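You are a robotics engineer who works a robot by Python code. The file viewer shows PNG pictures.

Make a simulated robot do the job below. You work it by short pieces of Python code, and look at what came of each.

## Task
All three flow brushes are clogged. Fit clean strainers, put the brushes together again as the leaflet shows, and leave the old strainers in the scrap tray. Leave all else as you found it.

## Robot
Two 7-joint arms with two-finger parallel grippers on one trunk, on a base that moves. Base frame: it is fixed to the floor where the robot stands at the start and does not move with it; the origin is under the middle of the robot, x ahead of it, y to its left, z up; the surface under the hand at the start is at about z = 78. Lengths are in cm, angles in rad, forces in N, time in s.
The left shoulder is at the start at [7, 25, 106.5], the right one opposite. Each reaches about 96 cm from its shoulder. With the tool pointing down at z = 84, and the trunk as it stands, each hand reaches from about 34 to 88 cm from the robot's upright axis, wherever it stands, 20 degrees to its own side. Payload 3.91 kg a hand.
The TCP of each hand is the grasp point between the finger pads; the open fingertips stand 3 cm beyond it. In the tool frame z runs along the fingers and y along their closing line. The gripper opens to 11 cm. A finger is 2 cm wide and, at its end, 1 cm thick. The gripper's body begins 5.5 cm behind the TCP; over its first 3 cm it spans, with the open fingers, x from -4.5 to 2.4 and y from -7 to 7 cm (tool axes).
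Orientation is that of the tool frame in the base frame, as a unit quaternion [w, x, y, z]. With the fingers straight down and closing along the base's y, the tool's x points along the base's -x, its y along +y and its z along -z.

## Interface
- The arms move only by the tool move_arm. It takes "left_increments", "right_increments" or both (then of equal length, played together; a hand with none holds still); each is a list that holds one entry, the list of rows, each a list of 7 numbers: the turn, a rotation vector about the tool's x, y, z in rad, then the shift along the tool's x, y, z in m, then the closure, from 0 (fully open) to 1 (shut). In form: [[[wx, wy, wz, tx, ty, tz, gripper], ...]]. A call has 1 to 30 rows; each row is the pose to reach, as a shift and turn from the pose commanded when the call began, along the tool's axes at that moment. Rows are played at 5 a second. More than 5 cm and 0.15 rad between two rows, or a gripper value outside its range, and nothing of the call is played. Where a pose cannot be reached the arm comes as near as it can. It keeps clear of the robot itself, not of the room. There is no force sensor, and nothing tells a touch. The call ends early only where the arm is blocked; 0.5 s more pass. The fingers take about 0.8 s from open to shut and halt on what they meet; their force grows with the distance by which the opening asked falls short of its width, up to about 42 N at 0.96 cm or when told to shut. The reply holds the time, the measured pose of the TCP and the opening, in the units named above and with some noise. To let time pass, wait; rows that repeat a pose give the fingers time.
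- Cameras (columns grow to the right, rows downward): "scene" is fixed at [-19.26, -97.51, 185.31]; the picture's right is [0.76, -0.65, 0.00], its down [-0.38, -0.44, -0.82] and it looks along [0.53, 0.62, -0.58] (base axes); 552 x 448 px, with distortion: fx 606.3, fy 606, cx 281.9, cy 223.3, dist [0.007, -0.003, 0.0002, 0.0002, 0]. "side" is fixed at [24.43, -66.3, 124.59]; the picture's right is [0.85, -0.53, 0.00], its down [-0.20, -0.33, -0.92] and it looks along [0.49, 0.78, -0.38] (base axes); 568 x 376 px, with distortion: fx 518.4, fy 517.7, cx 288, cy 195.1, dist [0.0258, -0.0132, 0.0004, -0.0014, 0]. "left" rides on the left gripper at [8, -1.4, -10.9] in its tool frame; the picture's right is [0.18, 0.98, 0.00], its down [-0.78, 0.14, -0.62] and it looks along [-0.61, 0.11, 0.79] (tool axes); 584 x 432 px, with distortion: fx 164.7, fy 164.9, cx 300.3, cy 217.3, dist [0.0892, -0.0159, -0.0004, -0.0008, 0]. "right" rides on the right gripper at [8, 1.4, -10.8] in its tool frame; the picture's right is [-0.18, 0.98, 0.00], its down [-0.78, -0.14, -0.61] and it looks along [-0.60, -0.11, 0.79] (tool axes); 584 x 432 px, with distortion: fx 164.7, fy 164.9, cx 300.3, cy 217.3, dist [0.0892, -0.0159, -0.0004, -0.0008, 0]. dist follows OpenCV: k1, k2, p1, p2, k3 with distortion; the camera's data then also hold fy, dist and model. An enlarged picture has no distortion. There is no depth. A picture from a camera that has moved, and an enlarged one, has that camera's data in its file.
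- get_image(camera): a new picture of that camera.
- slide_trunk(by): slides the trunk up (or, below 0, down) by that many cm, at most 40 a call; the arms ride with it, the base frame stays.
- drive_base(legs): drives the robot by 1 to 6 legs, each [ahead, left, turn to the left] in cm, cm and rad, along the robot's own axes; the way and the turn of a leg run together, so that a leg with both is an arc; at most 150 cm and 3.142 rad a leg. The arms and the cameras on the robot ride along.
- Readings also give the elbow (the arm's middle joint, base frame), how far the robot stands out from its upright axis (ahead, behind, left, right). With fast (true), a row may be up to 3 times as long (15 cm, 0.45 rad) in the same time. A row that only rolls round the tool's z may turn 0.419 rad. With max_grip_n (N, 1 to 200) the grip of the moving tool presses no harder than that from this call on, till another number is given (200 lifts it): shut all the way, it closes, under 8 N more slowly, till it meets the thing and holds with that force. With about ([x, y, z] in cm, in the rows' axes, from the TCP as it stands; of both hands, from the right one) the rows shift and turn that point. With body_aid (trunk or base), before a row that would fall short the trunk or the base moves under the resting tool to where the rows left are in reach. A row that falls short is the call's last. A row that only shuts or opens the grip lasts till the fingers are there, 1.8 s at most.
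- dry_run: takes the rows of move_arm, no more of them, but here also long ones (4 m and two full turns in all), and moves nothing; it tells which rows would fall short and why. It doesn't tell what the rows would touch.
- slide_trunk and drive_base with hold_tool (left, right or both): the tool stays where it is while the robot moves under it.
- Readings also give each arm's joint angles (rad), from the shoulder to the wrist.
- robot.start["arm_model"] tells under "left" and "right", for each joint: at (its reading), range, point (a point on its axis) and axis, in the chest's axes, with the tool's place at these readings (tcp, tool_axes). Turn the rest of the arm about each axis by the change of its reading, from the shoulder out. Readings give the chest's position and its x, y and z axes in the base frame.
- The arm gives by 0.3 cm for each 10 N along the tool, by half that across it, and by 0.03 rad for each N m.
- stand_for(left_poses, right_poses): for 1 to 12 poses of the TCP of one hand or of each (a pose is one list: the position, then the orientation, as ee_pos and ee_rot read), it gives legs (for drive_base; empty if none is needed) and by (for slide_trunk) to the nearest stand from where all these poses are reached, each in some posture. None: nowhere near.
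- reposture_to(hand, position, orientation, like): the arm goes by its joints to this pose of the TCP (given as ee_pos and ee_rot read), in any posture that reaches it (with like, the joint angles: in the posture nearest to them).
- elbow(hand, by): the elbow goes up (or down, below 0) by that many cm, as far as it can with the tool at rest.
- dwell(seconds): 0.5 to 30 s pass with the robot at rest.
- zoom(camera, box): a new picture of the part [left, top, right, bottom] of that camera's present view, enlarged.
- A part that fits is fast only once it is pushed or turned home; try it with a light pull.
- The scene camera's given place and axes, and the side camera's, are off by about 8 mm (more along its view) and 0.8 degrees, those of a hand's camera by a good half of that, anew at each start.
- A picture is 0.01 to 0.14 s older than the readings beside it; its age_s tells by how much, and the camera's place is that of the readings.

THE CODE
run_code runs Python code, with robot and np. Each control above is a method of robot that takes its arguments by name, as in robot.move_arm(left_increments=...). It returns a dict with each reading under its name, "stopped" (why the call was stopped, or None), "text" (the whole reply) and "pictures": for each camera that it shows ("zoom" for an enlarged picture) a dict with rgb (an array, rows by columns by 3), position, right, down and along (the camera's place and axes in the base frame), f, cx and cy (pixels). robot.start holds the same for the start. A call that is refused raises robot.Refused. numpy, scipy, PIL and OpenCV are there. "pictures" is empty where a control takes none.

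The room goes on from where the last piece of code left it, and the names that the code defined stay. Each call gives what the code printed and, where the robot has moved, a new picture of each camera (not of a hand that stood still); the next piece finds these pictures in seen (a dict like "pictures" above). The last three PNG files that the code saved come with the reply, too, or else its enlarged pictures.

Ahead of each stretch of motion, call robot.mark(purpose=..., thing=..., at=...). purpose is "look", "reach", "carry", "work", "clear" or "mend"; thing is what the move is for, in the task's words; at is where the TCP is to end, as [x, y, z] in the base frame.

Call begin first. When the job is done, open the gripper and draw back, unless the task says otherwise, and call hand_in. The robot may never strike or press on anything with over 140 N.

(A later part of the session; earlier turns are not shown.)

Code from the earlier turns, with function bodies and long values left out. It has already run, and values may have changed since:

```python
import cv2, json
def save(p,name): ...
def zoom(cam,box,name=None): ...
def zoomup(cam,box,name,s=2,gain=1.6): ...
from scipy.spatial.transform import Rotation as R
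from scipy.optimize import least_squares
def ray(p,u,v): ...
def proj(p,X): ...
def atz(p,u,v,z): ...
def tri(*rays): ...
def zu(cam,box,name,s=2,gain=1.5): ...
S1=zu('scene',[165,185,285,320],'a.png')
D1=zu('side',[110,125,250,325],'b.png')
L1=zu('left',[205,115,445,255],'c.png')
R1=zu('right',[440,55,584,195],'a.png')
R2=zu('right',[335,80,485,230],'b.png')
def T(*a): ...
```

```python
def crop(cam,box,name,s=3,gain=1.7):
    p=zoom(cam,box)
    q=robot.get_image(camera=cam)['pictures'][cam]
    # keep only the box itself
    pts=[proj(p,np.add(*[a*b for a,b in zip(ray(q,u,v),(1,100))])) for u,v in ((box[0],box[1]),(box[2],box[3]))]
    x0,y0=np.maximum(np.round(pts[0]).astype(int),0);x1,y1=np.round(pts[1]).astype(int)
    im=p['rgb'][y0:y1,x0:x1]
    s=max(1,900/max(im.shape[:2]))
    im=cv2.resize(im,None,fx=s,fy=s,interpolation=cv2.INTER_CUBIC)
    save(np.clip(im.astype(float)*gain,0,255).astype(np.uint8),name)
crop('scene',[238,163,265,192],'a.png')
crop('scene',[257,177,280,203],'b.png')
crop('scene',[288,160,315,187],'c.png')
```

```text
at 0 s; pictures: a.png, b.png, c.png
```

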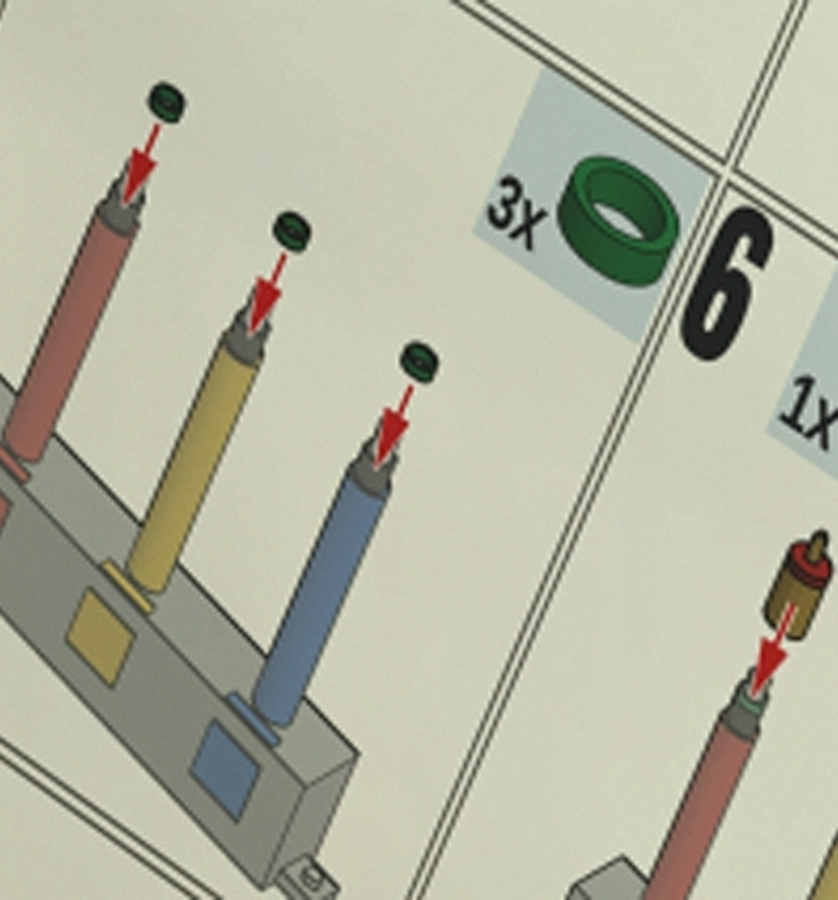

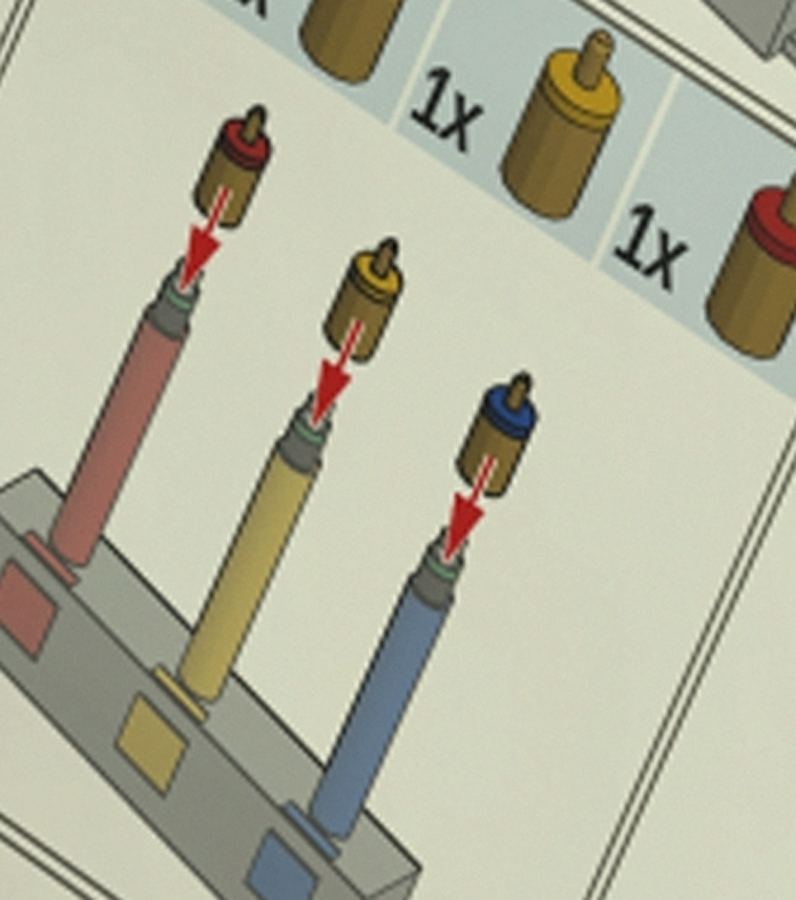

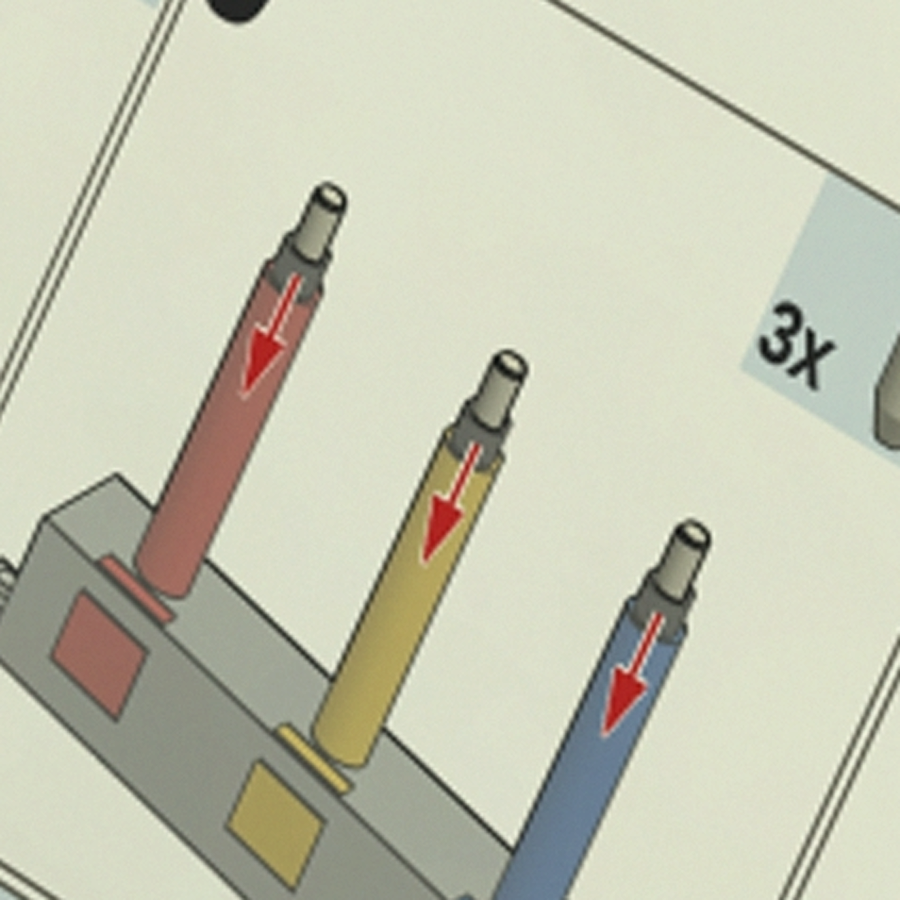

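```python
p=zu('right',[470,290,560,360],None); save(np.rot90(p['rgb'],2).copy(),'a.png')
p=zu('right',[510,225,584,310],None); save(np.rot90(p['rgb'],2).copy(),'b.png')
p=zu('right',[435,200,560,300],None); save(np.rot90(p['rgb'],2).copy(),'c.png')
```

```text
at 0 s; pictures: a.png, b.png, c.png
```

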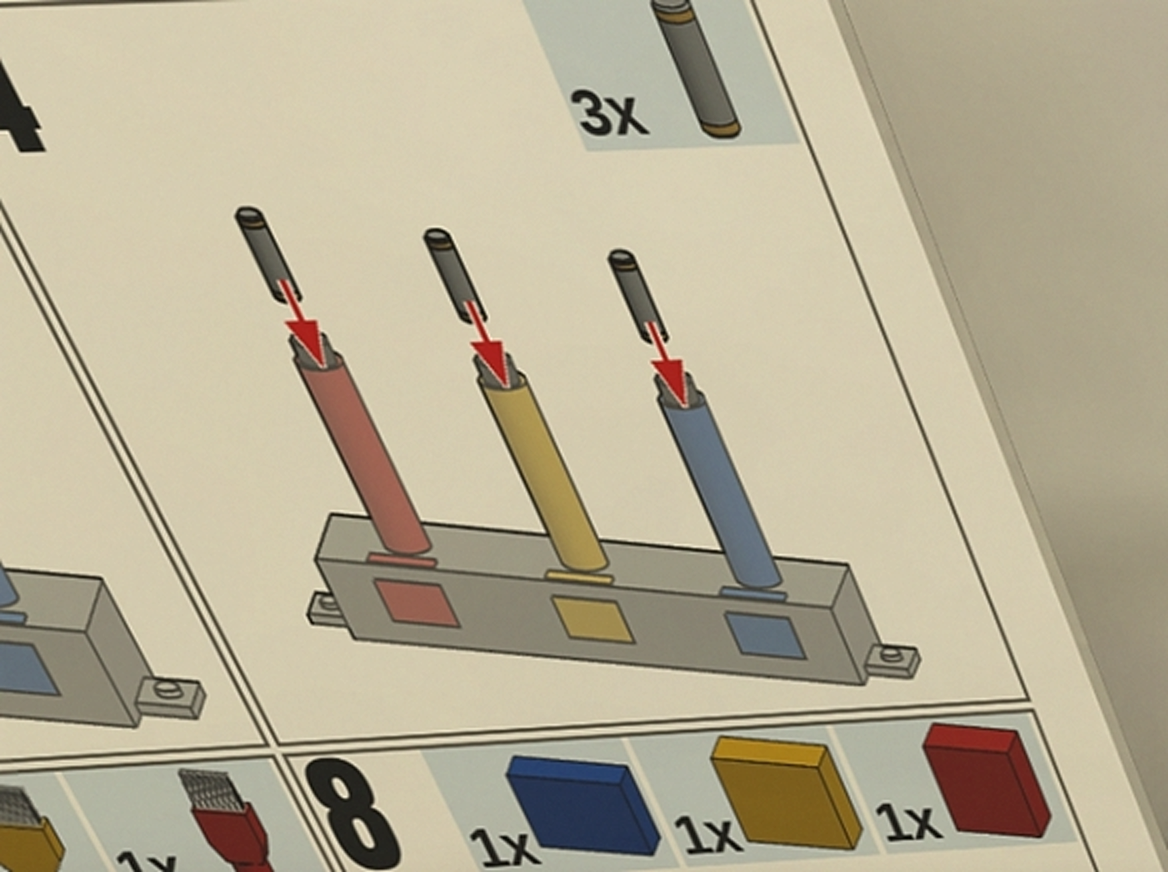

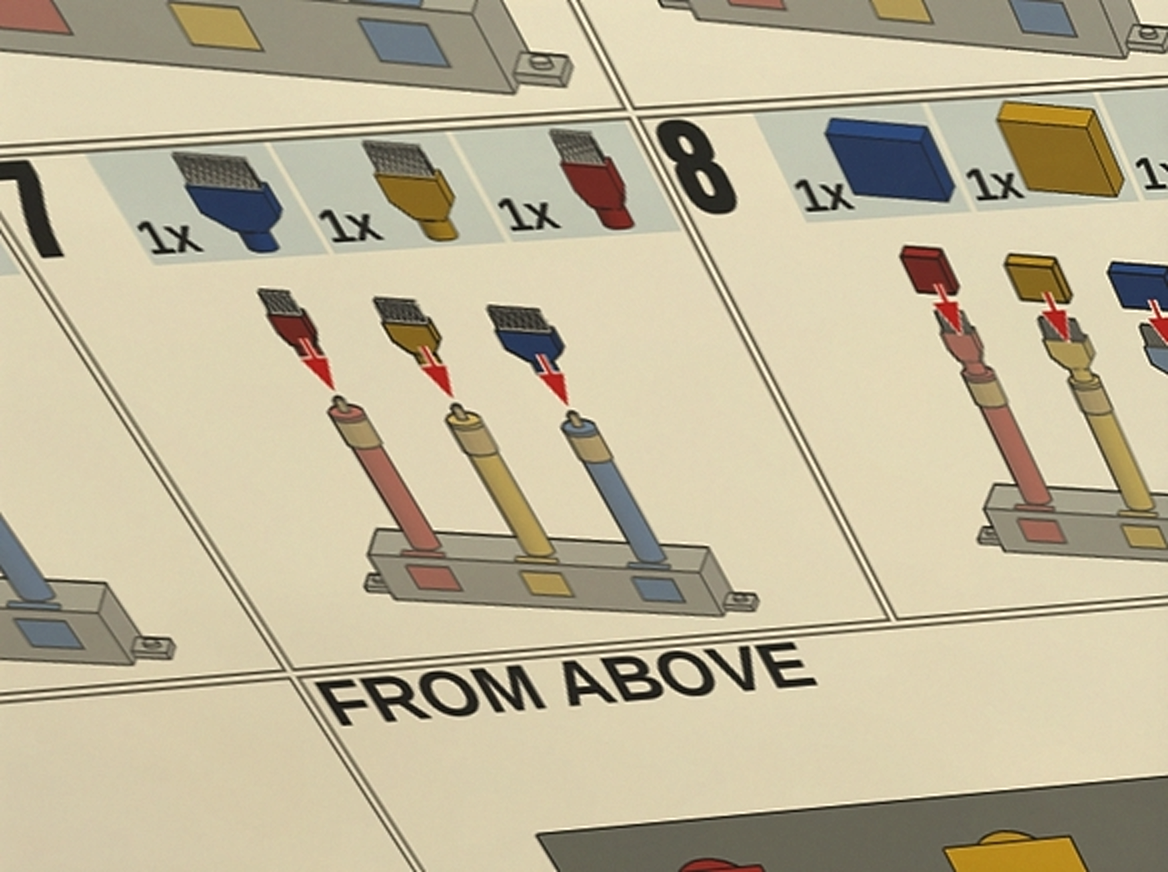

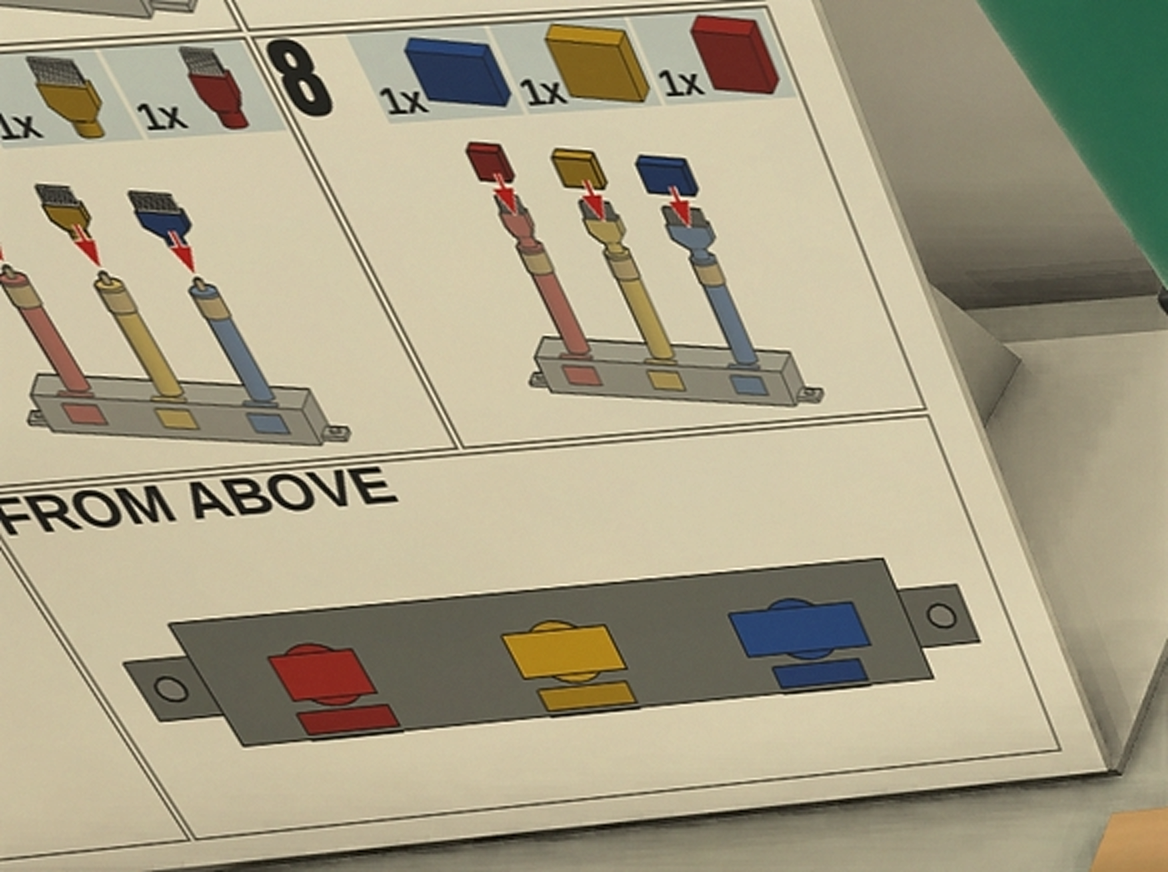

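```python
IM={}; OBS=[]   # images, observations
def addim(name,p,cam): 
    p['cam']=cam; IM[name]=p
for n,p,c in (('S1',S1,'scene'),('D1',D1,'side'),('L1',L1,'left'),('R1',R1,'right'),('R2',R2,'right')): addim(n,p,c)
IM['R2']['grp']='R1'
def ob(pt,**k):
    for n,uv in k.items(): OBS.append((pt,n,np.array(uv,float)))
ob('rTFR',S1=(586,770),D1=(549,641),L1=(101,188),R1=(693,153))
ob('rTFL',S1=(237,442),D1=(381,386),L1=(779,344))
ob('rTBR',S1=(694,717),D1=(674,604),L1=(106,330),R1=(560,422))
ob('rBFR',S1=(590,852),D1=(558,729),L1=(136,163),R1=(517,151))
ob('rBBR',S1=(697,798),D1=(679,694),R1=(419,390))
ob('rBFL',S1=(244,521),D1=(389,461),L1=(750,304))
ob('bFL',S1=(506,688),D1=(509,569),L1=(264,231),R1=(998,115))
ob('bBL',S1=(524,679),D1=(530,564),L1=(262,257),R1=(965,169))
ob('bBR',S1=(571,722),D1=(555,601),L1=(170,237),R1=(789,198))
ob('bFR',S1=(553,733),D1=(533,607),L1=(171,211),R1=(817,144))
ob('yFL',S1=(384,573),D1=(448,479),L1=(500,285))
ob('yBL',S1=(402,565),D1=(467,475),L1=(496,308))
ob('yBR',S1=(446,606),D1=(489,507),L1=(411,291))
ob('yFR',S1=(428,615),D1=(469,511),L1=(414,266))
ob('dFL',S1=(271,466),D1=(397,402),L1=(719,334))
ob('dBL',S1=(289,458),D1=(415,399),L1=(711,355))
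ob('dBR',S1=(330,497),D1=(433,427),L1=(632,339))
ob('dFR',S1=(312,506),D1=(414,431),L1=(639,316))
ob('screw',S1=(662,829),D1=(629,716),R1=(434,288))
ob('restFR',S1=(761,633),L1=(258,471),R1=(531,638))
ob('restBR',S1=(838,595),L1=(255,540),R1=(468,762))
ob('restBL',S1=(638,427),D1=(738,420),L1=(530,582),R1=(977,704))
ob('restFL',D1=(664,437),L1=(546,520),R1=(1082,569))
ob('boardFL',S1=(657,850),D1=(615,733),L1=(76,194),R1=(415,246))
ob('holdFL',S1=(86,261),D1=(356,290),L1=(1105,463))
ob('holdFR',S1=(246,414),L1=(827,403))
ob('h3',S1=(153,269),D1=(401,298),L1=(1033,492))
ob('h2',S1=(205,317),L1=(947,474))
ob('h1',S1=(258,366),L1=(858,455))
ob('s3top',S1=(256,178),L1=(991,616))
ob('H1',S1=(519,215),D1=(685,271))
ob('H2',S1=(464,170),D1=(655,245))
ob('blockBR',S1=(589,226),D1=(738,280))
ob('bcFL',S1=(503,276),D1=(496,129))
ob('bcBL',S1=(543,260),D1=(542,122))
ob('bcFR',S1=(576,336),D1=(535,163))
ob('ycBR',S1=(476,203),D1=(505,89),L1=(338,682))
ob('ycFR',D1=(463,95),L1=(347,619))
ob('ycFL',D1=(436,72),L1=(526,646))
ob('ycBL',D1=(478,66),L1=(507,707))
CAL={c:np.zeros(6) for c in ('scene','side','left','right')}
def corr(p,d=None,cam=None):
    if d is None: d=CAL[cam or p['cam']]
    M=np.stack([p['right'],p['down'],p['along']],1).astype(float)
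    u,_,vt=np.linalg.svd(M); M=u@vt
    return M,d
def C(p,d=None,e=None):
    # picture with the corrected camera pose. d is in the camera's own (unzoomed) frame
    if d is None: d=CAL[p['cam']]
    if e is not None: d=d+e
    M=np.stack([p['right'],p['down'],p['along']],1).astype(float)
    u,_,vt=np.linalg.svd(M); M=u@vt
    M2=M@R.from_rotvec(d[3:]).as_matrix()
    q=dict(p); q['position']=np.array(p['position'])+M@d[:3]
    q['right'],q['down'],q['along']=M2.T
    return q
print([ (n,IM[n]['along']) for n in IM])
```

```text
[('S1', array([ 0.53,  0.62, -0.58])), ('D1', array([ 0.49,  0.78, -0.38])), ('L1', array([ 0.6 ,  0.11, -0.79])), ('R1', array([ 0.6 , -0.11, -0.79])), ('R2', array([ 0.6 , -0.11, -0.79]))]
at 0 s; pictures: none, as the robot has not moved
```

```python
PLANES=[['rTFR','rTFL','rTBR','bFL','bBL','bBR','bFR','yFL','yBL','yBR','yFR','dFL','dBL','dBR','dFR'],['rBFR','rBBR','rBFL'],['restFR','restBR','restBL','restFL'],['holdFL','holdFR','h1','h2','h3'],['H1','H2','blockBR'],['bcFL','bcBL','bcFR','ycBR','ycFR','ycFL','ycBL']]
KNOWN={}  # name:(xyz, sigma)
PTS={}
def bundle(verbose=True):
    global PTS,EPS
    names=sorted({o[0] for o in OBS}); idx={n:i for i,n in enumerate(names)}
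    cams=list(CAL)
    grps=sorted({IM[o[1]].get('grp',o[1]) for o in OBS if IM[o[1]]['cam'] in('left','right')})
    X0=[]
    for n in names:
        if n in PTS: X0.append(PTS[n]); continue
        rs=[ray(C(IM[i]),*uv) for a,i,uv in OBS if a==n]
        X0.append(tri(*rs)[0] if len(rs)>1 else KNOWN[n][0])
    x0=np.concatenate([np.concatenate([CAL[c] for c in cams]),np.zeros(6*len(grps)),np.ravel(X0)])
    byim={}
    for a,i,uv in OBS: byim.setdefault(i,[]).append((idx[a],uv))
    byim={i:(np.array([a for a,_ in v]),np.array([b for _,b in v])) for i,v in byim.items()}
    def res(x,detail=False):
        cal={c:x[6*k:6*k+6] for k,c in enumerate(cams)}
        eps={g:x[24+6*k:30+6*k] for k,g in enumerate(grps)}
        X=x[24+6*len(grps):].reshape(-1,3); r=[];det={}
        for i,(ii,uv) in byim.items():
            p=IM[i]; q=C(p,cal[p['cam']],eps.get(p.get('grp',i)))
            e=(np.atleast_2d(proj(q,X[ii]))-uv); det[i]=(ii,e); r.append(e.ravel()/p.get('sig',1.5))
        for c in cams:
            s=(0.6,0.01) if c in('scene','side') else (0.3,0.006)
            r.append(cal[c][:3]/s[0]); r.append(cal[c][3:]/s[1])
        for g in grps: r.append(eps[g][:3]/0.04); r.append(eps[g][3:]/0.0015)
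        for pl in PLANES:
            z=X[[idx[n] for n in pl if n in idx],2]; r.append((z-z.mean())/0.02)
        for n,(P,s) in KNOWN.items():
            if n in idx: r.append((X[idx[n]]-P)/s)
        for f in EXTRA: r.append(np.atleast_1d(f(lambda n:X[idx[n]])))
        if detail: return cal,eps,X,det
        return np.concatenate(r)
    s=least_squares(res,x0,loss='soft_l1',f_scale=2.0,x_scale='jac')
    cal,EPS,X,det=res(s.x,True)
    CAL.update(cal); PTS={n:X[idx[n]] for n in names}
    cov=np.linalg.inv(s.jac.T@s.jac); sd=np.sqrt(np.diag(cov))[24+6*len(grps):].reshape(-1,3)
    if verbose:
        for c in cams: print(c,CAL[c][:3],np.degrees(CAL[c][3:]))
        for i,(ii,e) in det.items():
            n=np.linalg.norm(e,axis=1); print(i,'rms %.1f'%np.sqrt((n**2).mean()),[(names[a],round(b,1)) for a,b in zip(ii,n) if b>3])
    return {n:sd[idx[n]] for n in names}
EXTRA=[]
sd=bundle()
for n in PTS: print(n,PTS[n],sd[n])
for i in range(4):
    r=robot.get_image(camera='left'); print(r.get('left_ee_pos'),r.get('left_ee_rot'),r['pictures']['left']['position'],r['pictures']['left']['along'].tolist())
print(r['text'])
```

```text
scene [-0.07  0.28  0.  ] [ 0.14  0.23 -0.22]
side [ 0.05  0.22 -0.83] [-0.   -0.07  0.22]
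left [-0.17  0.01  0.69] [-0.34  0.29  0.04]
right [ 0.27  0.05 -0.69] [ 0.13  0.   -0.28]
S1 rms 1.0 []
D1 rms 1.1 []
L1 rms 1.4 [('restBR', np.float64(3.3)), ('restBL', np.float64(3.5))]
R1 rms 0.7 []
H1 [62.94 25.96 83.04] [0.42 0.47 0.43]
H2 [63.11 30.45 83.04] [0.43 0.49 0.43]
bBL [44.53 -0.01 83.6 ] [0.31 0.27 0.38]
bBR [44.43 -3.22 83.61] [0.31 0.27 0.38]
bFL [43.66  0.02 83.61] [0.31 0.27 0.38]
bFR [43.55 -3.2  83.6 ] [0.31 0.27 0.38]
bcBL [ 46.9    0.48 101.72] [0.31 0.28 0.33]
bcFL [ 45.19   0.59 101.73] [0.3  0.28 0.33]
bcFR [ 45.05  -3.95 101.73] [0.3  0.26 0.33]
blockBR [64.83 23.26 83.04] [0.43 0.46 0.43]
boardFL [44.7  -7.73 80.15] [0.31 0.26 0.4 ]
dBL [45.15 17.16 83.6 ] [0.34 0.34 0.38]
dBR [45.04 13.95 83.6 ] [0.33 0.32 0.38]
dFL [44.31 17.18 83.6 ] [0.33 0.34 0.38]
dFR [44.16 13.95 83.6 ] [0.33 0.32 0.38]
h1 [49.37 26.42 80.98] [0.38 0.42 0.43]
h2 [49.55 30.95 80.98] [0.39 0.45 0.43]
h3 [49.72 35.49 80.98] [0.39 0.48 0.43]
holdFL [47.78 37.9  80.98] [0.39 0.5  0.43]
holdFR [47.18 23.89 80.98] [0.36 0.4  0.43]
rBBR [48.19 -5.81 79.45] [0.32 0.27 0.4 ]
rBFL [44.13 19.54 79.45] [0.34 0.36 0.4 ]
rBFR [43.27 -5.6  79.46] [0.31 0.27 0.4 ]
rTBR [48.22 -5.78 83.59] [0.32 0.26 0.38]
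rTFL [44.22 19.53 83.59] [0.34 0.35 0.38]
rTFR [43.27 -5.57 83.59] [0.3  0.26 0.38]
restBL [59.95 13.46 80.08] [0.38 0.34 0.41]
restBR [59.41 -0.59 80.09] [0.36 0.29 0.41]
restFL [55.99 13.5  80.09] [0.36 0.34 0.41]
restFR [55.5  -0.51 80.09] [0.34 0.29 0.41]
s3top [55.31 35.37 83.5 ] [0.53 0.71 0.62]
screw [45.72 -6.81 79.99] [0.32 0.29 0.42]
yBL [44.83  8.59 83.6 ] [0.32 0.3  0.38]
yBR [44.74  5.4  83.6 ] [0.32 0.29 0.38]
yFL [43.98  8.59 83.6 ] [0.32 0.3  0.38]
yFR [43.86  5.39 83.6 ] [0.32 0.29 0.38]
ycBL [ 47.3    8.79 101.73] [0.32 0.29 0.33]
ycBR [ 47.17   5.04 101.73] [0.31 0.27 0.33]
ycFL [ 45.5    8.81 101.72] [0.31 0.29 0.33]
ycFR [ 45.41   5.08 101.73] [0.31 0.27 0.33]
None None [ 33.78   5.57 115.28] [0.6037, 0.1106, -0.7895]
None None [ 33.78   5.57 115.28] [0.6037, 0.1106, -0.7895]
None None [ 33.78   5.57 115.28] [0.6037, 0.1106, -0.7895]
None None [ 33.78   5.57 115.28] [0.6037, 0.1106, -0.7895]
taken
at 0 s; pictures: none, as the robot has not moved
```

```python
ST=robot.start
def Rq(q): return R.from_quat([q[1],q[2],q[3],q[0]])
def toolpts(pos,rot,pts): return np.array(pos)+Rq(rot).apply(pts)
def fingerlines(gap):
    L=[]
    for s in (1,-1):
        y=s*gap/2
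        a=[(-1,y,-5.5),(-1,y,3),(1,y,3),(1,y,-5.5)]
        L+= [(a[i],a[i+1]) for i in range(3)]
        b=[(-1,y,3),(-1,y+s,3),(1,y+s,3),(1,y,3)]
        L+= [(b[i],b[i+1]) for i in range(3)]
    return L
def drawseg(im,p,A,B,col,n=8):
    P=proj(p,np.linspace(A,B,n))
    cv2.polylines(im,[np.round(P*16).astype(np.int32)],False,col,1,cv2.LINE_AA,4)
def overlay_f(p,pos,rot,gap,name):
    im=p['rgb'].copy(); q=C(p)
    for a,b in fingerlines(gap):
        A,B=toolpts(pos,rot,[a,b]); drawseg(im,q,A,B,(255,0,255))
    save(im,name)
D2=zu('side',[85,70,165,175],None); addim('D2',D2,'side')
S2=zu('scene',[150,165,225,245],None); addim('S2',S2,'scene')
L2=zu('left',[170,160,430,290],None); addim('L2',L2,'left'); L2['grp']='L1'
for p,n in((D2,'a.png'),(S2,'b.png'),(L2,'c.png')): overlay_f(p,ST['left_ee_pos'],ST['left_ee_rot'],11,n)
```

```text
at 0 s; pictures: a.png, b.png, c.png
```

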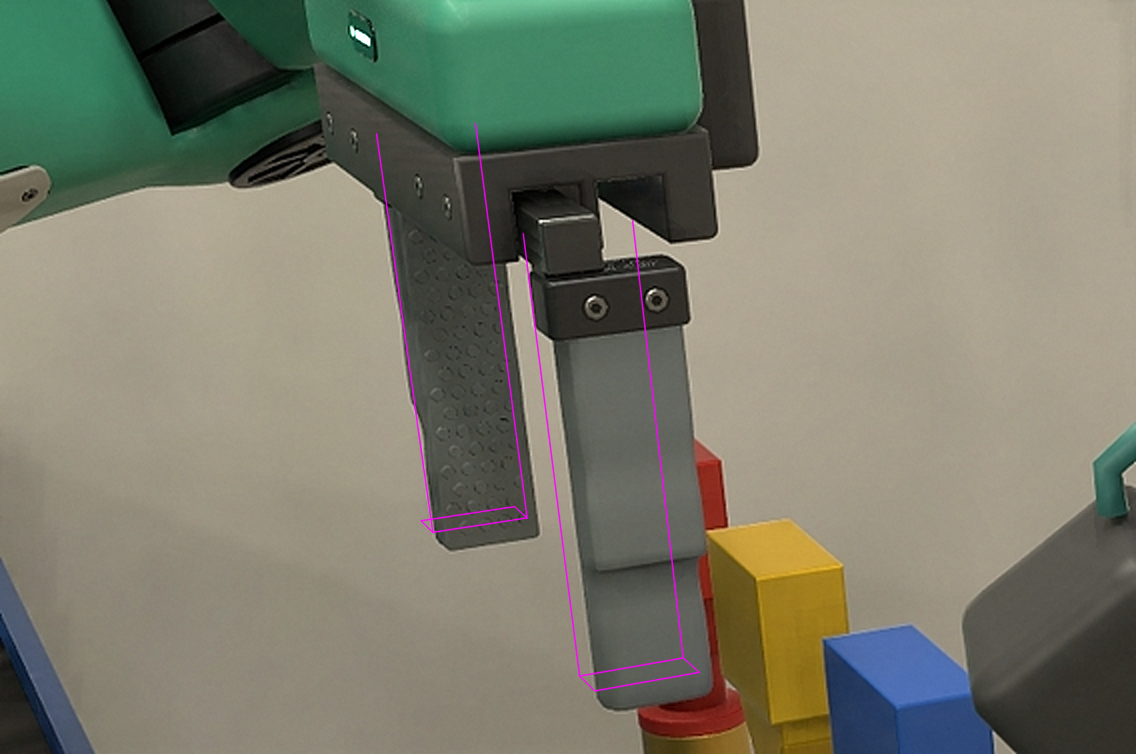

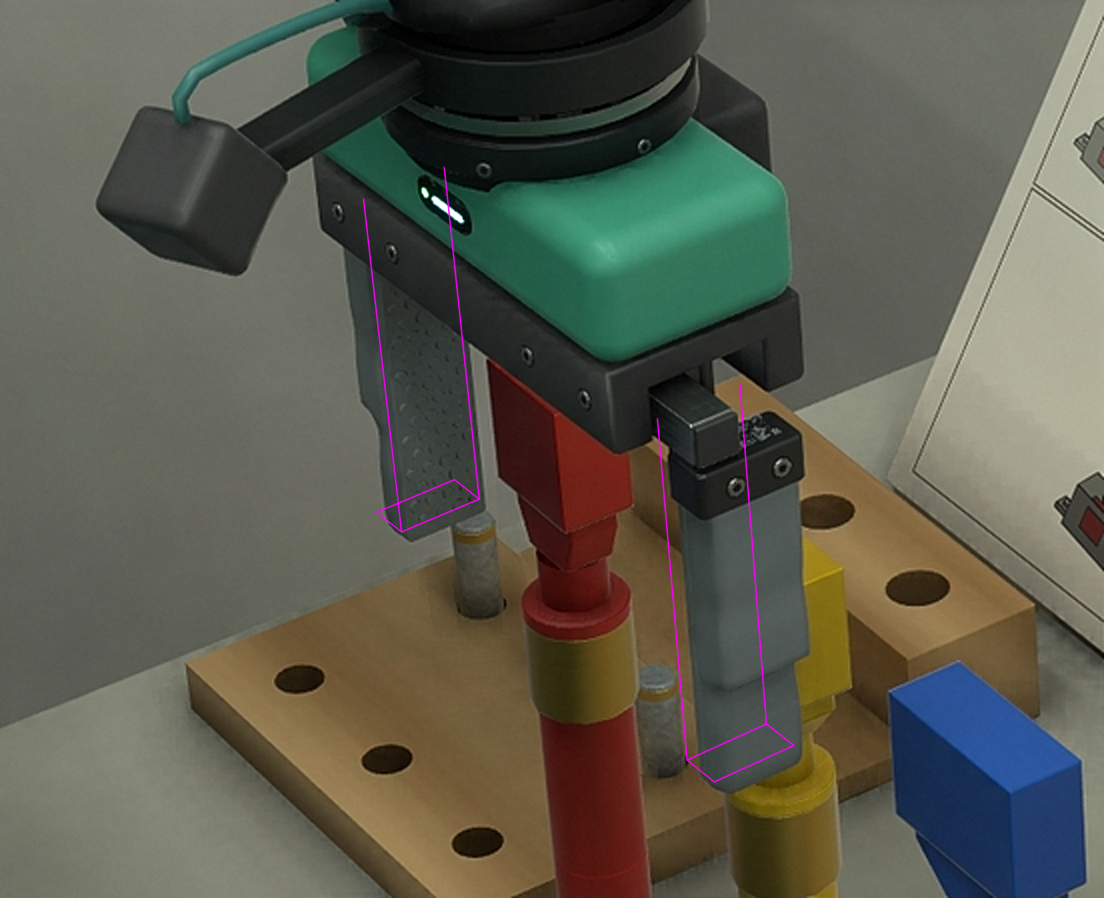

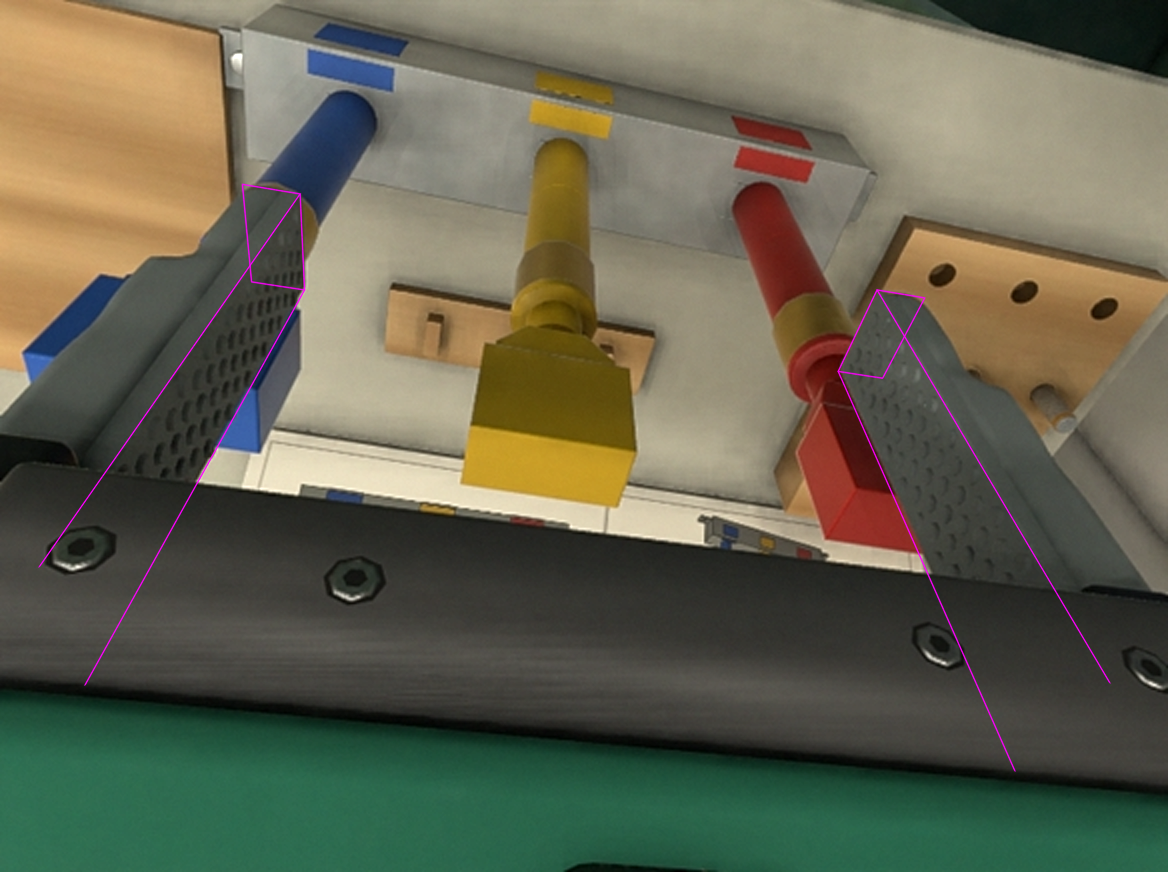

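```python
R3=zu('right',[170,160,430,290],None); addim('R3',R3,'right'); R3['grp']='R1'
S3=zu('scene',[272,250,342,315],None); addim('S3',S3,'scene')
for p,n in((R3,'a.png'),(S3,'b.png')): overlay_f(p,ST['right_ee_pos'],ST['right_ee_rot'],11,n)
save(R3,'c.png')
```

```text
at 0 s; pictures: a.png, b.png, c.png
```

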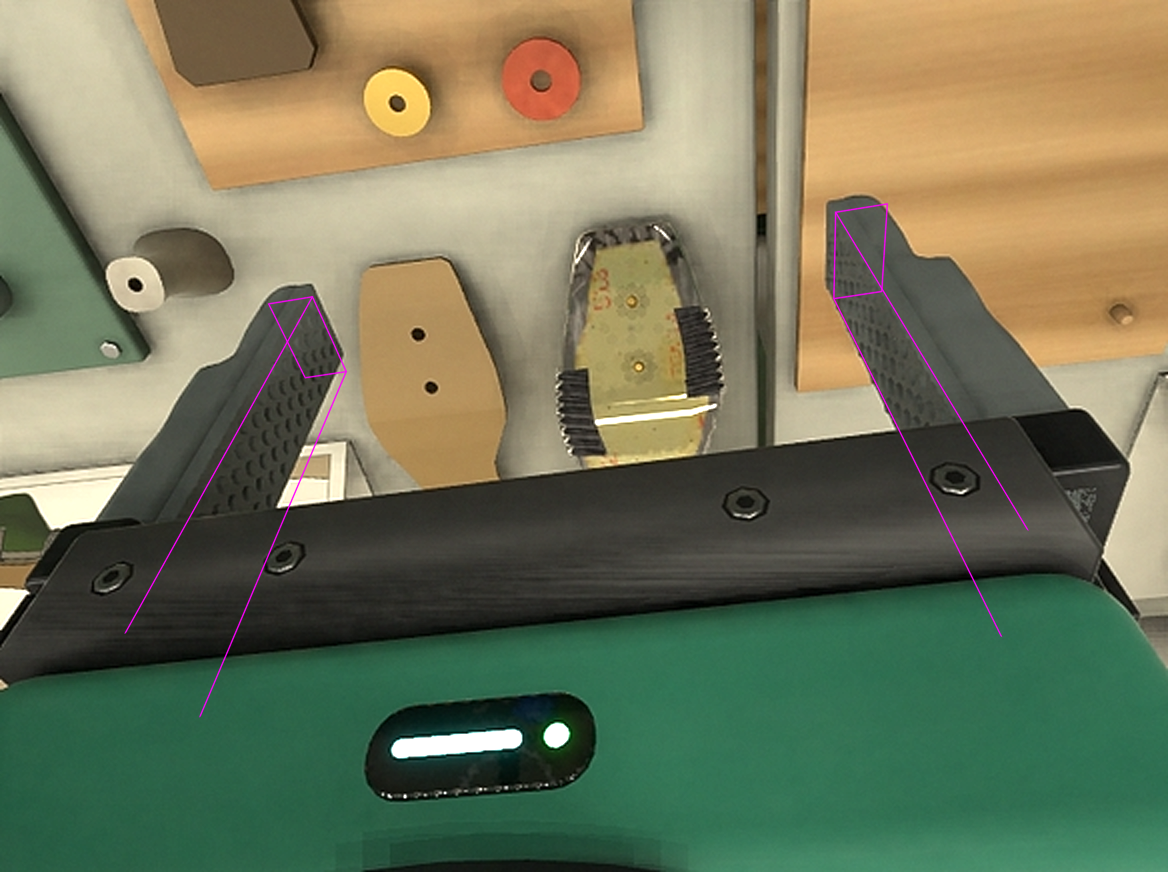

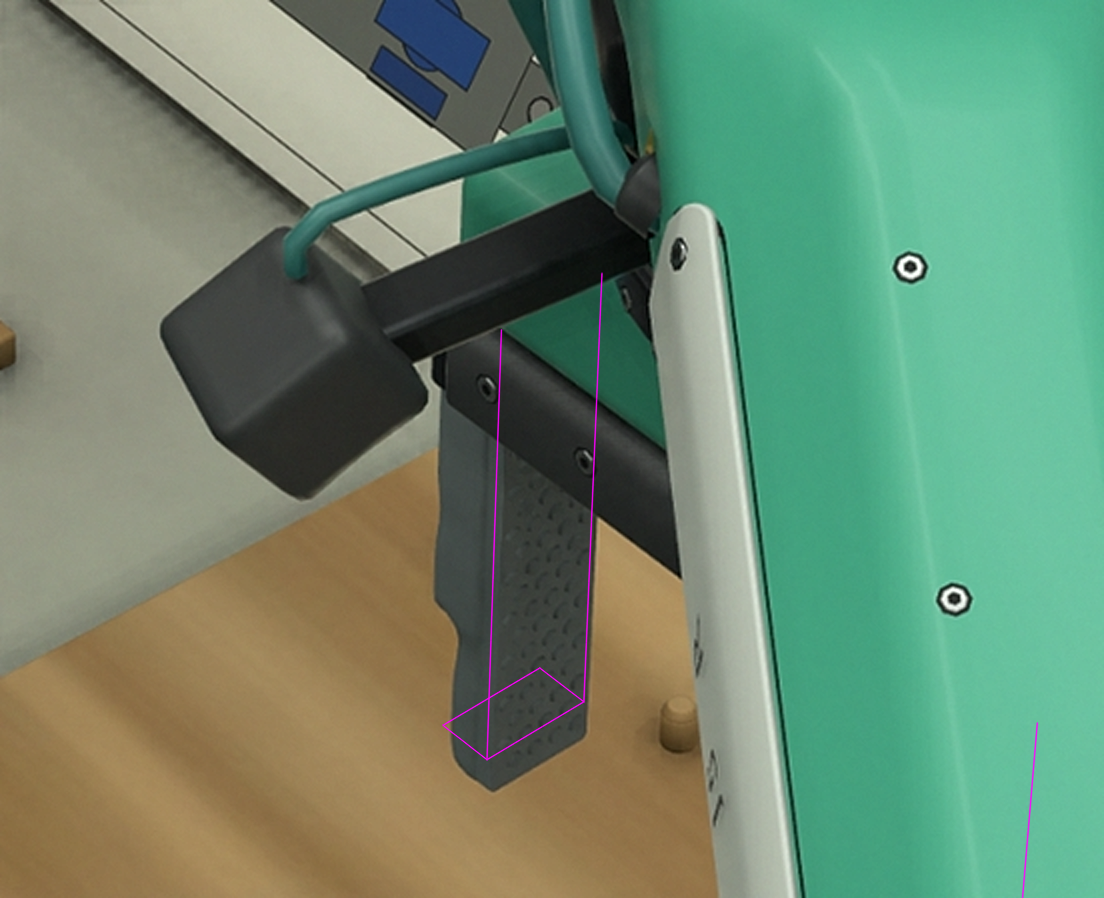

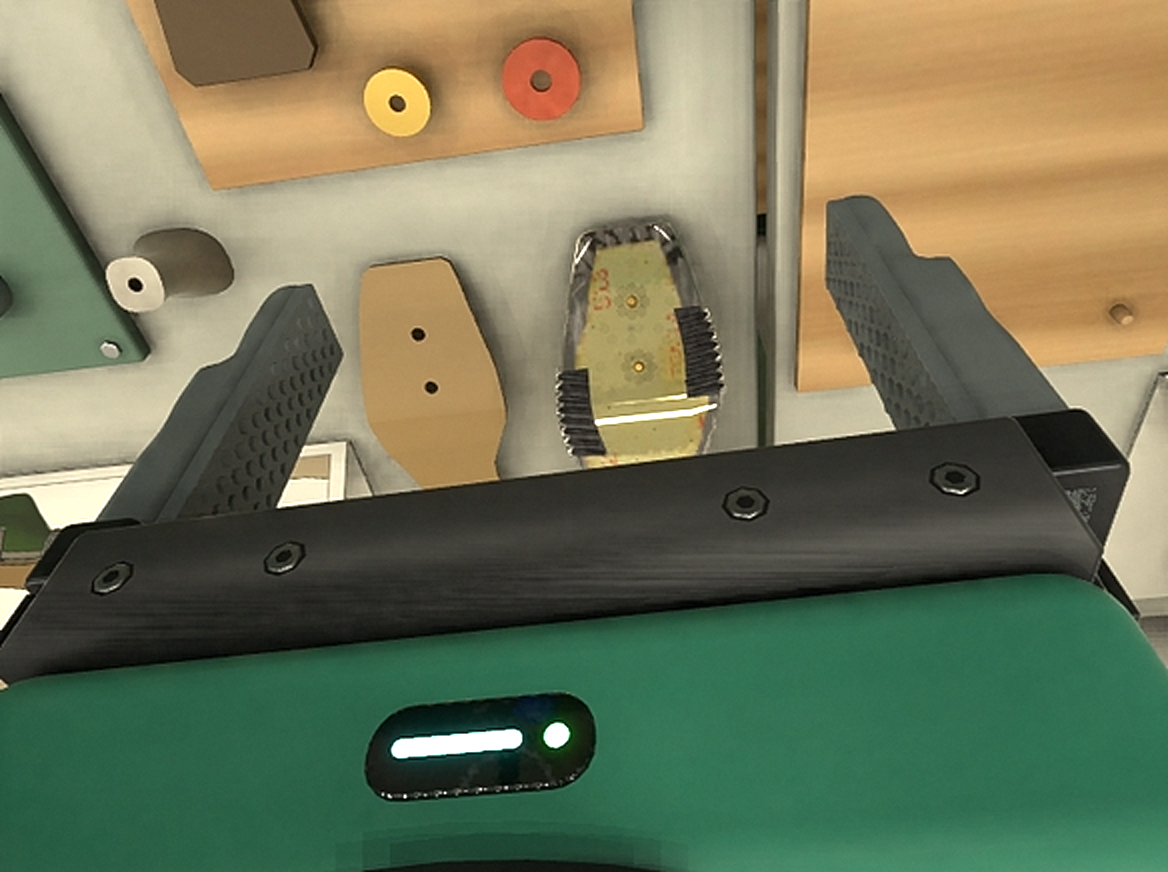

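```python
print(ST['left_ee_pos'],ST['left_ee_rot'],ST['right_ee_pos'],ST['right_ee_rot'])
ob('Ls-o',L2=(81,549),S2=(584,399),D2=(447,206))
ob('Ls-i',L2=(355,580),S2=(527,355),D2=(418,186))
ob('Ls+i',L2=(938,646),S2=(391,252),D2=(353,141))
ob('Ls+o',L2=(1147,668),S2=(337,212),D2=(329,123))
ob('Lf++',L2=(877,291),S2=(410,542),D2=(449,551))
ob('Lf+-',L2=(839,372),D2=(539,536))
ob('Lf-+',L2=(300,195))
ob('Lf--',L2=(304,288))
ob('Rs-o',R3=(112,578))
ob('Rs-i',R3=(285,557))
ob('Rs+i',R3=(746,503),S3=(584,461))
ob('Rs+o',R3=(955,479),S3=(486,388))
ob('Rf++',R3=(828,202),S3=(493,793))
ob('Rf+-',R3=(826,283),S3=(587,738))
ob('Rf-+',R3=(312,284))
ob('Rf--',R3=(343,356))
ob('peg',R3=(1125,317),S3=(680,707))
TP={'L':(ST['left_ee_pos'],ST['left_ee_rot']),'R':(ST['right_ee_pos'],ST['right_ee_rot'])}
for h in 'LR':
    for n,v in {'s-o':(2.4,-5,-6.3),'s-i':(2.4,-3,-6.3),'s+i':(2.4,3,-6.3),'s+o':(2.4,5,-6.3),'f++':(1,5.5,3),'f+-':(-1,5.5,3),'f-+':(1,-5.5,3),'f--':(-1,-5.5,3)}.items():
        PTS[h+n]=toolpts(*TP[h],v)
def gripcon(g):
    r=[];loc={}
    for h in 'LR':
        Ri=Rq(TP[h][1]).inv()
        A=np.array([Ri.apply(g(h+n)-TP[h][0]) for n in ('s-o','s-i','s+i','s+o','f++','f+-','f-+','f--')])
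        loc[h]=A
    sx=np.mean([loc[h][:4,0] for h in 'LR']); sz=np.mean([loc[h][:4,2] for h in 'LR'])
    yo=np.mean([(loc[h][3,1]-loc[h][0,1])/2 for h in 'LR']); yi=np.mean([(loc[h][2,1]-loc[h][1,1])/2 for h in 'LR'])
    w=np.mean([np.abs(loc[h][4:,0]) for h in 'LR'])
    M=np.array([(sx,-yo,sz),(sx,-yi,sz),(sx,yi,sz),(sx,yo,sz),(w,5.5,3),(-w,5.5,3),(w,-5.5,3),(-w,-5.5,3)])
    for h in 'LR':
        E=loc[h]-M; m=E.mean(0); r+=[((E-m)/0.015).ravel(),m/0.05]
    r.append([(w-0.97)/0.05]); gripcon.M=M; gripcon.loc=loc
    return np.concatenate(r)
EXTRA=[gripcon]
sd=bundle()
gripcon(lambda n:PTS[n]); print(gripcon.M); print(gripcon.loc)
for n in PTS: 
    if n[0] not in 'LR': print(n,PTS[n],sd[n])
```

```text
[41.7, 7.05, 104.51] [-0.001, 0.0, 1.0, 0.001] [46.37, -34.68, 100.66] [0.0, 0.0, 1.0, 0.0]
scene [-0.3  -0.19  0.88] [ 0.1   0.24 -0.5 ]
side [-0.05 -0.28 -0.72] [ 0.01 -0.14 -0.11]
left [-0.32  0.05  0.6 ] [-0.45  0.47 -0.13]
right [ 0.42  0.24 -1.08] [-0.13  0.08 -0.43]
S1 rms 1.1 [('boardFL', np.float64(3.4))]
D1 rms 1.2 []
L1 rms 1.5 [('restBL', np.float64(4.7)), ('restFL', np.float64(3.9))]
R1 rms 0.9 []
L2 rms 1.9 [('Lf+-', np.float64(3.0))]
S2 rms 0.8 []
D2 rms 1.5 []
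R3 rms 3.6 [('Rf++', np.float64(3.5)), ('Rf+-', np.float64(3.1)), ('peg', np.float64(9.7))]
S3 rms 0.9 []
[[ 2.33 -4.57 -6.33]
 [ 2.33 -2.51 -6.33]
 [ 2.33  2.51 -6.33]
 [ 2.33  4.57 -6.33]
 [ 0.97  5.5   3.  ]
 [-0.97  5.5   3.  ]
 [ 0.97 -5.5   3.  ]
 [-0.97 -5.5   3.  ]]
{'L': array([[ 2.26, -4.64, -6.34],
       [ 2.26, -2.58, -6.34],
       [ 2.27,  2.44, -6.34],
       [ 2.27,  4.49, -6.33],
       [ 0.9 ,  5.43,  3.  ],
       [-1.03,  5.43,  2.99],
       [ 0.9 , -5.59,  2.98],
       [-1.04, -5.58,  2.98]]), 'R': array([[ 2.39, -4.5 , -6.31],
       [ 2.39, -2.44, -6.31],
       [ 2.39,  2.57, -6.32],
       [ 2.39,  4.63, -6.32],
       [ 1.03,  5.57,  3.01],
       [-0.89,  5.57,  3.02],
       [ 1.03, -5.44,  3.01],
       [-0.9 , -5.44,  3.01]])}
H1 [62.56 25.6  83.71] [0.16 0.25 0.17]
H2 [62.71 30.04 83.71] [0.16 0.26 0.17]
bBL [44.47 -0.02 84.14] [0.06 0.08 0.06]
bBR [44.39 -3.2  84.13] [0.06 0.07 0.06]
bFL [43.61  0.01 84.14] [0.06 0.08 0.06]
bFR [43.51 -3.18 84.13] [0.06 0.07 0.06]
bcBL [ 46.74   0.47 102.17] [0.06 0.11 0.05]
bcFL [ 45.04   0.57 102.17] [0.06 0.11 0.05]
bcFR [ 44.92  -3.91 102.18] [0.06 0.1  0.05]
blockBR [64.46 22.96 83.7 ] [0.16 0.25 0.17]
boardFL [44.7  -7.66 80.66] [0.07 0.08 0.08]
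dBL [45.01 16.94 84.13] [0.07 0.11 0.06]
dBR [44.91 13.77 84.13] [0.07 0.1  0.06]
dFL [44.17 16.95 84.14] [0.07 0.11 0.06]
dFR [44.04 13.76 84.13] [0.07 0.1  0.06]
h1 [49.14 26.08 81.56] [0.11 0.17 0.14]
h2 [49.3  30.56 81.56] [0.12 0.19 0.14]
h3 [49.45 35.04 81.56] [0.12 0.21 0.14]
holdFL [47.52 37.41 81.56] [0.11 0.22 0.14]
holdFR [46.99 23.58 81.56] [0.11 0.16 0.14]
peg [125.61  46.63  -1.38] [3.43 3.3  4.41]
rBBR [48.17 -5.75 79.99] [0.08 0.09 0.08]
rBFL [44.01 19.31 79.99] [0.09 0.12 0.08]
rBFR [43.26 -5.56 79.99] [0.07 0.08 0.08]
rTBR [48.17 -5.72 84.12] [0.06 0.07 0.06]
rTFL [44.07 19.27 84.13] [0.08 0.11 0.06]
rTFR [43.24 -5.54 84.12] [0.06 0.07 0.06]
restBL [59.76 13.39 80.68] [0.11 0.12 0.09]
restBR [59.28 -0.54 80.69] [0.09 0.09 0.09]
restFL [55.83 13.42 80.69] [0.09 0.12 0.09]
restFR [55.39 -0.49 80.69] [0.08 0.09 0.09]
s3top [54.98 34.95 84.06] [0.33 0.52 0.45]
screw [45.7  -6.76 80.53] [0.09 0.14 0.16]
yBL [44.73  8.47 84.13] [0.07 0.09 0.06]
yBR [44.65  5.32 84.13] [0.07 0.09 0.06]
yFL [43.89  8.47 84.14] [0.07 0.09 0.06]
yFR [43.78  5.31 84.14] [0.07 0.09 0.06]
ycBL [ 47.02   8.62 102.17] [0.06 0.08 0.05]
ycBR [ 46.92   4.96 102.17] [0.05 0.07 0.04]
ycFL [ 45.24   8.63 102.17] [0.06 0.08 0.05]
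ycFR [ 45.17   4.99 102.17] [0.05 0.07 0.05]
at 0 s; pictures: none, as the robot has not moved
```

```python
OBS[:]=[o for o in OBS if o[0]!='peg']; PTS.pop('peg')
sd=bundle()
gripcon(lambda n:PTS[n]); print(gripcon.M); print(gripcon.loc)
for n in PTS: 
    if n[0] not in 'LR': print(n,PTS[n],sd[n])
zt=PTS['rBFR'][2]
print('peg R',atz(C(R3),1125,317,zt+1.5),'peg S',atz(C(S3),680,707,zt+1.5))
for uv in ((252,218),(945,112),(712,733),(237,782)): print('board',atz(C(R2),*uv,zt+.6))
```

```text
scene [-0.38 -0.16  0.78] [ 0.11  0.27 -0.54]
side [-0.09 -0.29 -0.77] [ 0.01 -0.11 -0.13]
left [-0.31  0.05  0.59] [-0.46  0.44 -0.13]
right [ 0.42  0.26 -1.07] [-0.05  0.06 -0.42]
S1 rms 1.1 [('boardFL', np.float64(3.6))]
D1 rms 1.2 []
L1 rms 1.5 [('restBL', np.float64(4.6)), ('restFL', np.float64(3.8))]
R1 rms 0.9 []
L2 rms 2.0 [('Lf+-', np.float64(3.1)), ('Lf--', np.float64(3.0))]
S2 rms 1.0 []
D2 rms 1.4 []
R3 rms 1.7 [('Rf++', np.float64(3.3))]
S3 rms 0.9 []
[[ 2.33 -4.56 -6.33]
 [ 2.33 -2.5  -6.33]
 [ 2.33  2.5  -6.33]
 [ 2.33  4.56 -6.33]
 [ 0.97  5.5   3.  ]
 [-0.97  5.5   3.  ]
 [ 0.97 -5.5   3.  ]
 [-0.97 -5.5   3.  ]]
{'L': array([[ 2.27, -4.64, -6.35],
       [ 2.27, -2.57, -6.35],
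       [ 2.28,  2.44, -6.35],
       [ 2.29,  4.48, -6.35],
       [ 0.91,  5.43,  2.99],
       [-1.03,  5.43,  2.98],
       [ 0.91, -5.59,  2.98],
       [-1.03, -5.58,  2.98]]), 'R': array([[ 2.39, -4.49, -6.32],
       [ 2.39, -2.44, -6.32],
       [ 2.38,  2.56, -6.32],
       [ 2.38,  4.62, -6.32],
       [ 1.02,  5.57,  3.02],
       [-0.9 ,  5.57,  3.02],
       [ 1.02, -5.44,  3.01],
       [-0.91, -5.44,  3.01]])}
H1 [62.58 25.61 83.71] [0.16 0.25 0.17]
H2 [62.73 30.05 83.71] [0.16 0.26 0.17]
bBL [44.47 -0.03 84.14] [0.06 0.08 0.06]
bBR [44.39 -3.21 84.14] [0.06 0.07 0.06]
bFL [43.61 -0.01 84.15] [0.06 0.08 0.06]
bFR [43.51 -3.19 84.14] [0.06 0.07 0.06]
bcBL [ 46.73   0.47 102.19] [0.06 0.11 0.05]
bcFL [ 45.03   0.57 102.19] [0.06 0.11 0.05]
bcFR [ 44.91  -3.92 102.19] [0.06 0.1  0.05]
blockBR [64.48 22.96 83.71] [0.16 0.25 0.17]
boardFL [44.69 -7.67 80.67] [0.07 0.08 0.08]
dBL [45.01 16.92 84.14] [0.07 0.11 0.06]
dBR [44.91 13.76 84.14] [0.07 0.1  0.06]
dFL [44.17 16.94 84.14] [0.07 0.11 0.06]
dFR [44.04 13.75 84.14] [0.07 0.1  0.06]
h1 [49.14 26.06 81.58] [0.11 0.17 0.14]
h2 [49.31 30.53 81.58] [0.12 0.18 0.14]
h3 [49.45 35.02 81.58] [0.12 0.21 0.14]
holdFL [47.52 37.38 81.58] [0.11 0.21 0.14]
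holdFR [46.99 23.56 81.58] [0.11 0.16 0.14]
rBBR [48.16 -5.77 80.  ] [0.08 0.09 0.08]
rBFL [44.01 19.29 80.  ] [0.09 0.12 0.08]
rBFR [43.26 -5.58 80.  ] [0.07 0.08 0.08]
rTBR [48.17 -5.74 84.13] [0.06 0.07 0.06]
rTFL [44.07 19.26 84.14] [0.08 0.11 0.06]
rTFR [43.24 -5.55 84.13] [0.06 0.07 0.06]
restBL [59.76 13.37 80.68] [0.1  0.12 0.09]
restBR [59.28 -0.56 80.69] [0.09 0.09 0.09]
restFL [55.83 13.39 80.69] [0.09 0.12 0.09]
restFR [55.39 -0.51 80.69] [0.08 0.09 0.09]
s3top [54.95 34.87 84.13] [0.33 0.52 0.45]
screw [45.69 -6.8  80.57] [0.09 0.15 0.16]
yBL [44.73  8.46 84.14] [0.07 0.09 0.06]
yBR [44.65  5.31 84.14] [0.07 0.09 0.06]
yFL [43.89  8.46 84.15] [0.07 0.09 0.06]
yFR [43.78  5.3  84.14] [0.07 0.09 0.06]
ycBL [ 47.01   8.62 102.19] [0.06 0.08 0.05]
ycBR [ 46.91   4.96 102.19] [0.05 0.07 0.04]
ycFL [ 45.23   8.62 102.19] [0.06 0.08 0.05]
ycFR [ 45.16   4.98 102.19] [0.05 0.07 0.05]
peg R [ 61.36 -11.28  81.5 ] peg S [ 61.35 -17.12  81.5 ]
board [ 44.01 -25.62  80.6 ]
board [44.68 -7.72 80.6 ]
board [64.62 -8.23 80.6 ]
board [ 63.9  -26.16  80.6 ]
at 0 s; pictures: none, as the robot has not moved
```

```python
def circ(im,q,c,r,col=(255,0,255),n=48):
    t=np.linspace(0,2*np.pi,n); P=np.array(c)+np.stack([r*np.cos(t),r*np.sin(t),0*t],1)
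    cv2.polylines(im,[np.round(proj(q,P)*16).astype(np.int32)],False,col,1,cv2.LINE_AA,4)
def zc(cam,X,half,name=None,s=2,gain=1.5):
    q=robot.get_image(camera=cam)['pictures'][cam]; q=dict(q); q['cam']=cam
    u,v=proj(C(q),X); H,W=q['rgb'].shape[:2]
    hx=half; hy=half*H/W
    box=[int(max(0,u-hx)),int(max(0,v-hy)),int(min(W,u+hx)),int(min(H,v+hy))]
    p=zu(cam,box,name,s,gain); p['cam']=cam; return p
def show(p,circles,name,segs=()):
    im=p['rgb'].copy(); q=C(p)
    for c,r in circles: circ(im,q,c,r)
    for a,b in segs: drawseg(im,q,np.array(a,float),np.array(b,float),(0,255,255))
    save(im,name)
B={'b':np.array([45.82,-1.71]),'y':np.array([46.08,6.79]),'r':np.array([46.35,15.29])}
cs=[]
for k,c in B.items(): cs+=[((*c,84.14),1.1),((*c,93.2),1.25),((*c,95.6),1.25)]
D3=zc('side',(46,3,95),47); show(D3,cs,'a.png'); save(D3,'b.png')
S4=zc('scene',(46,3,94),46); show(S4,cs,'c.png')
```

```text
at 0 s; pictures: a.png, b.png, c.png
```

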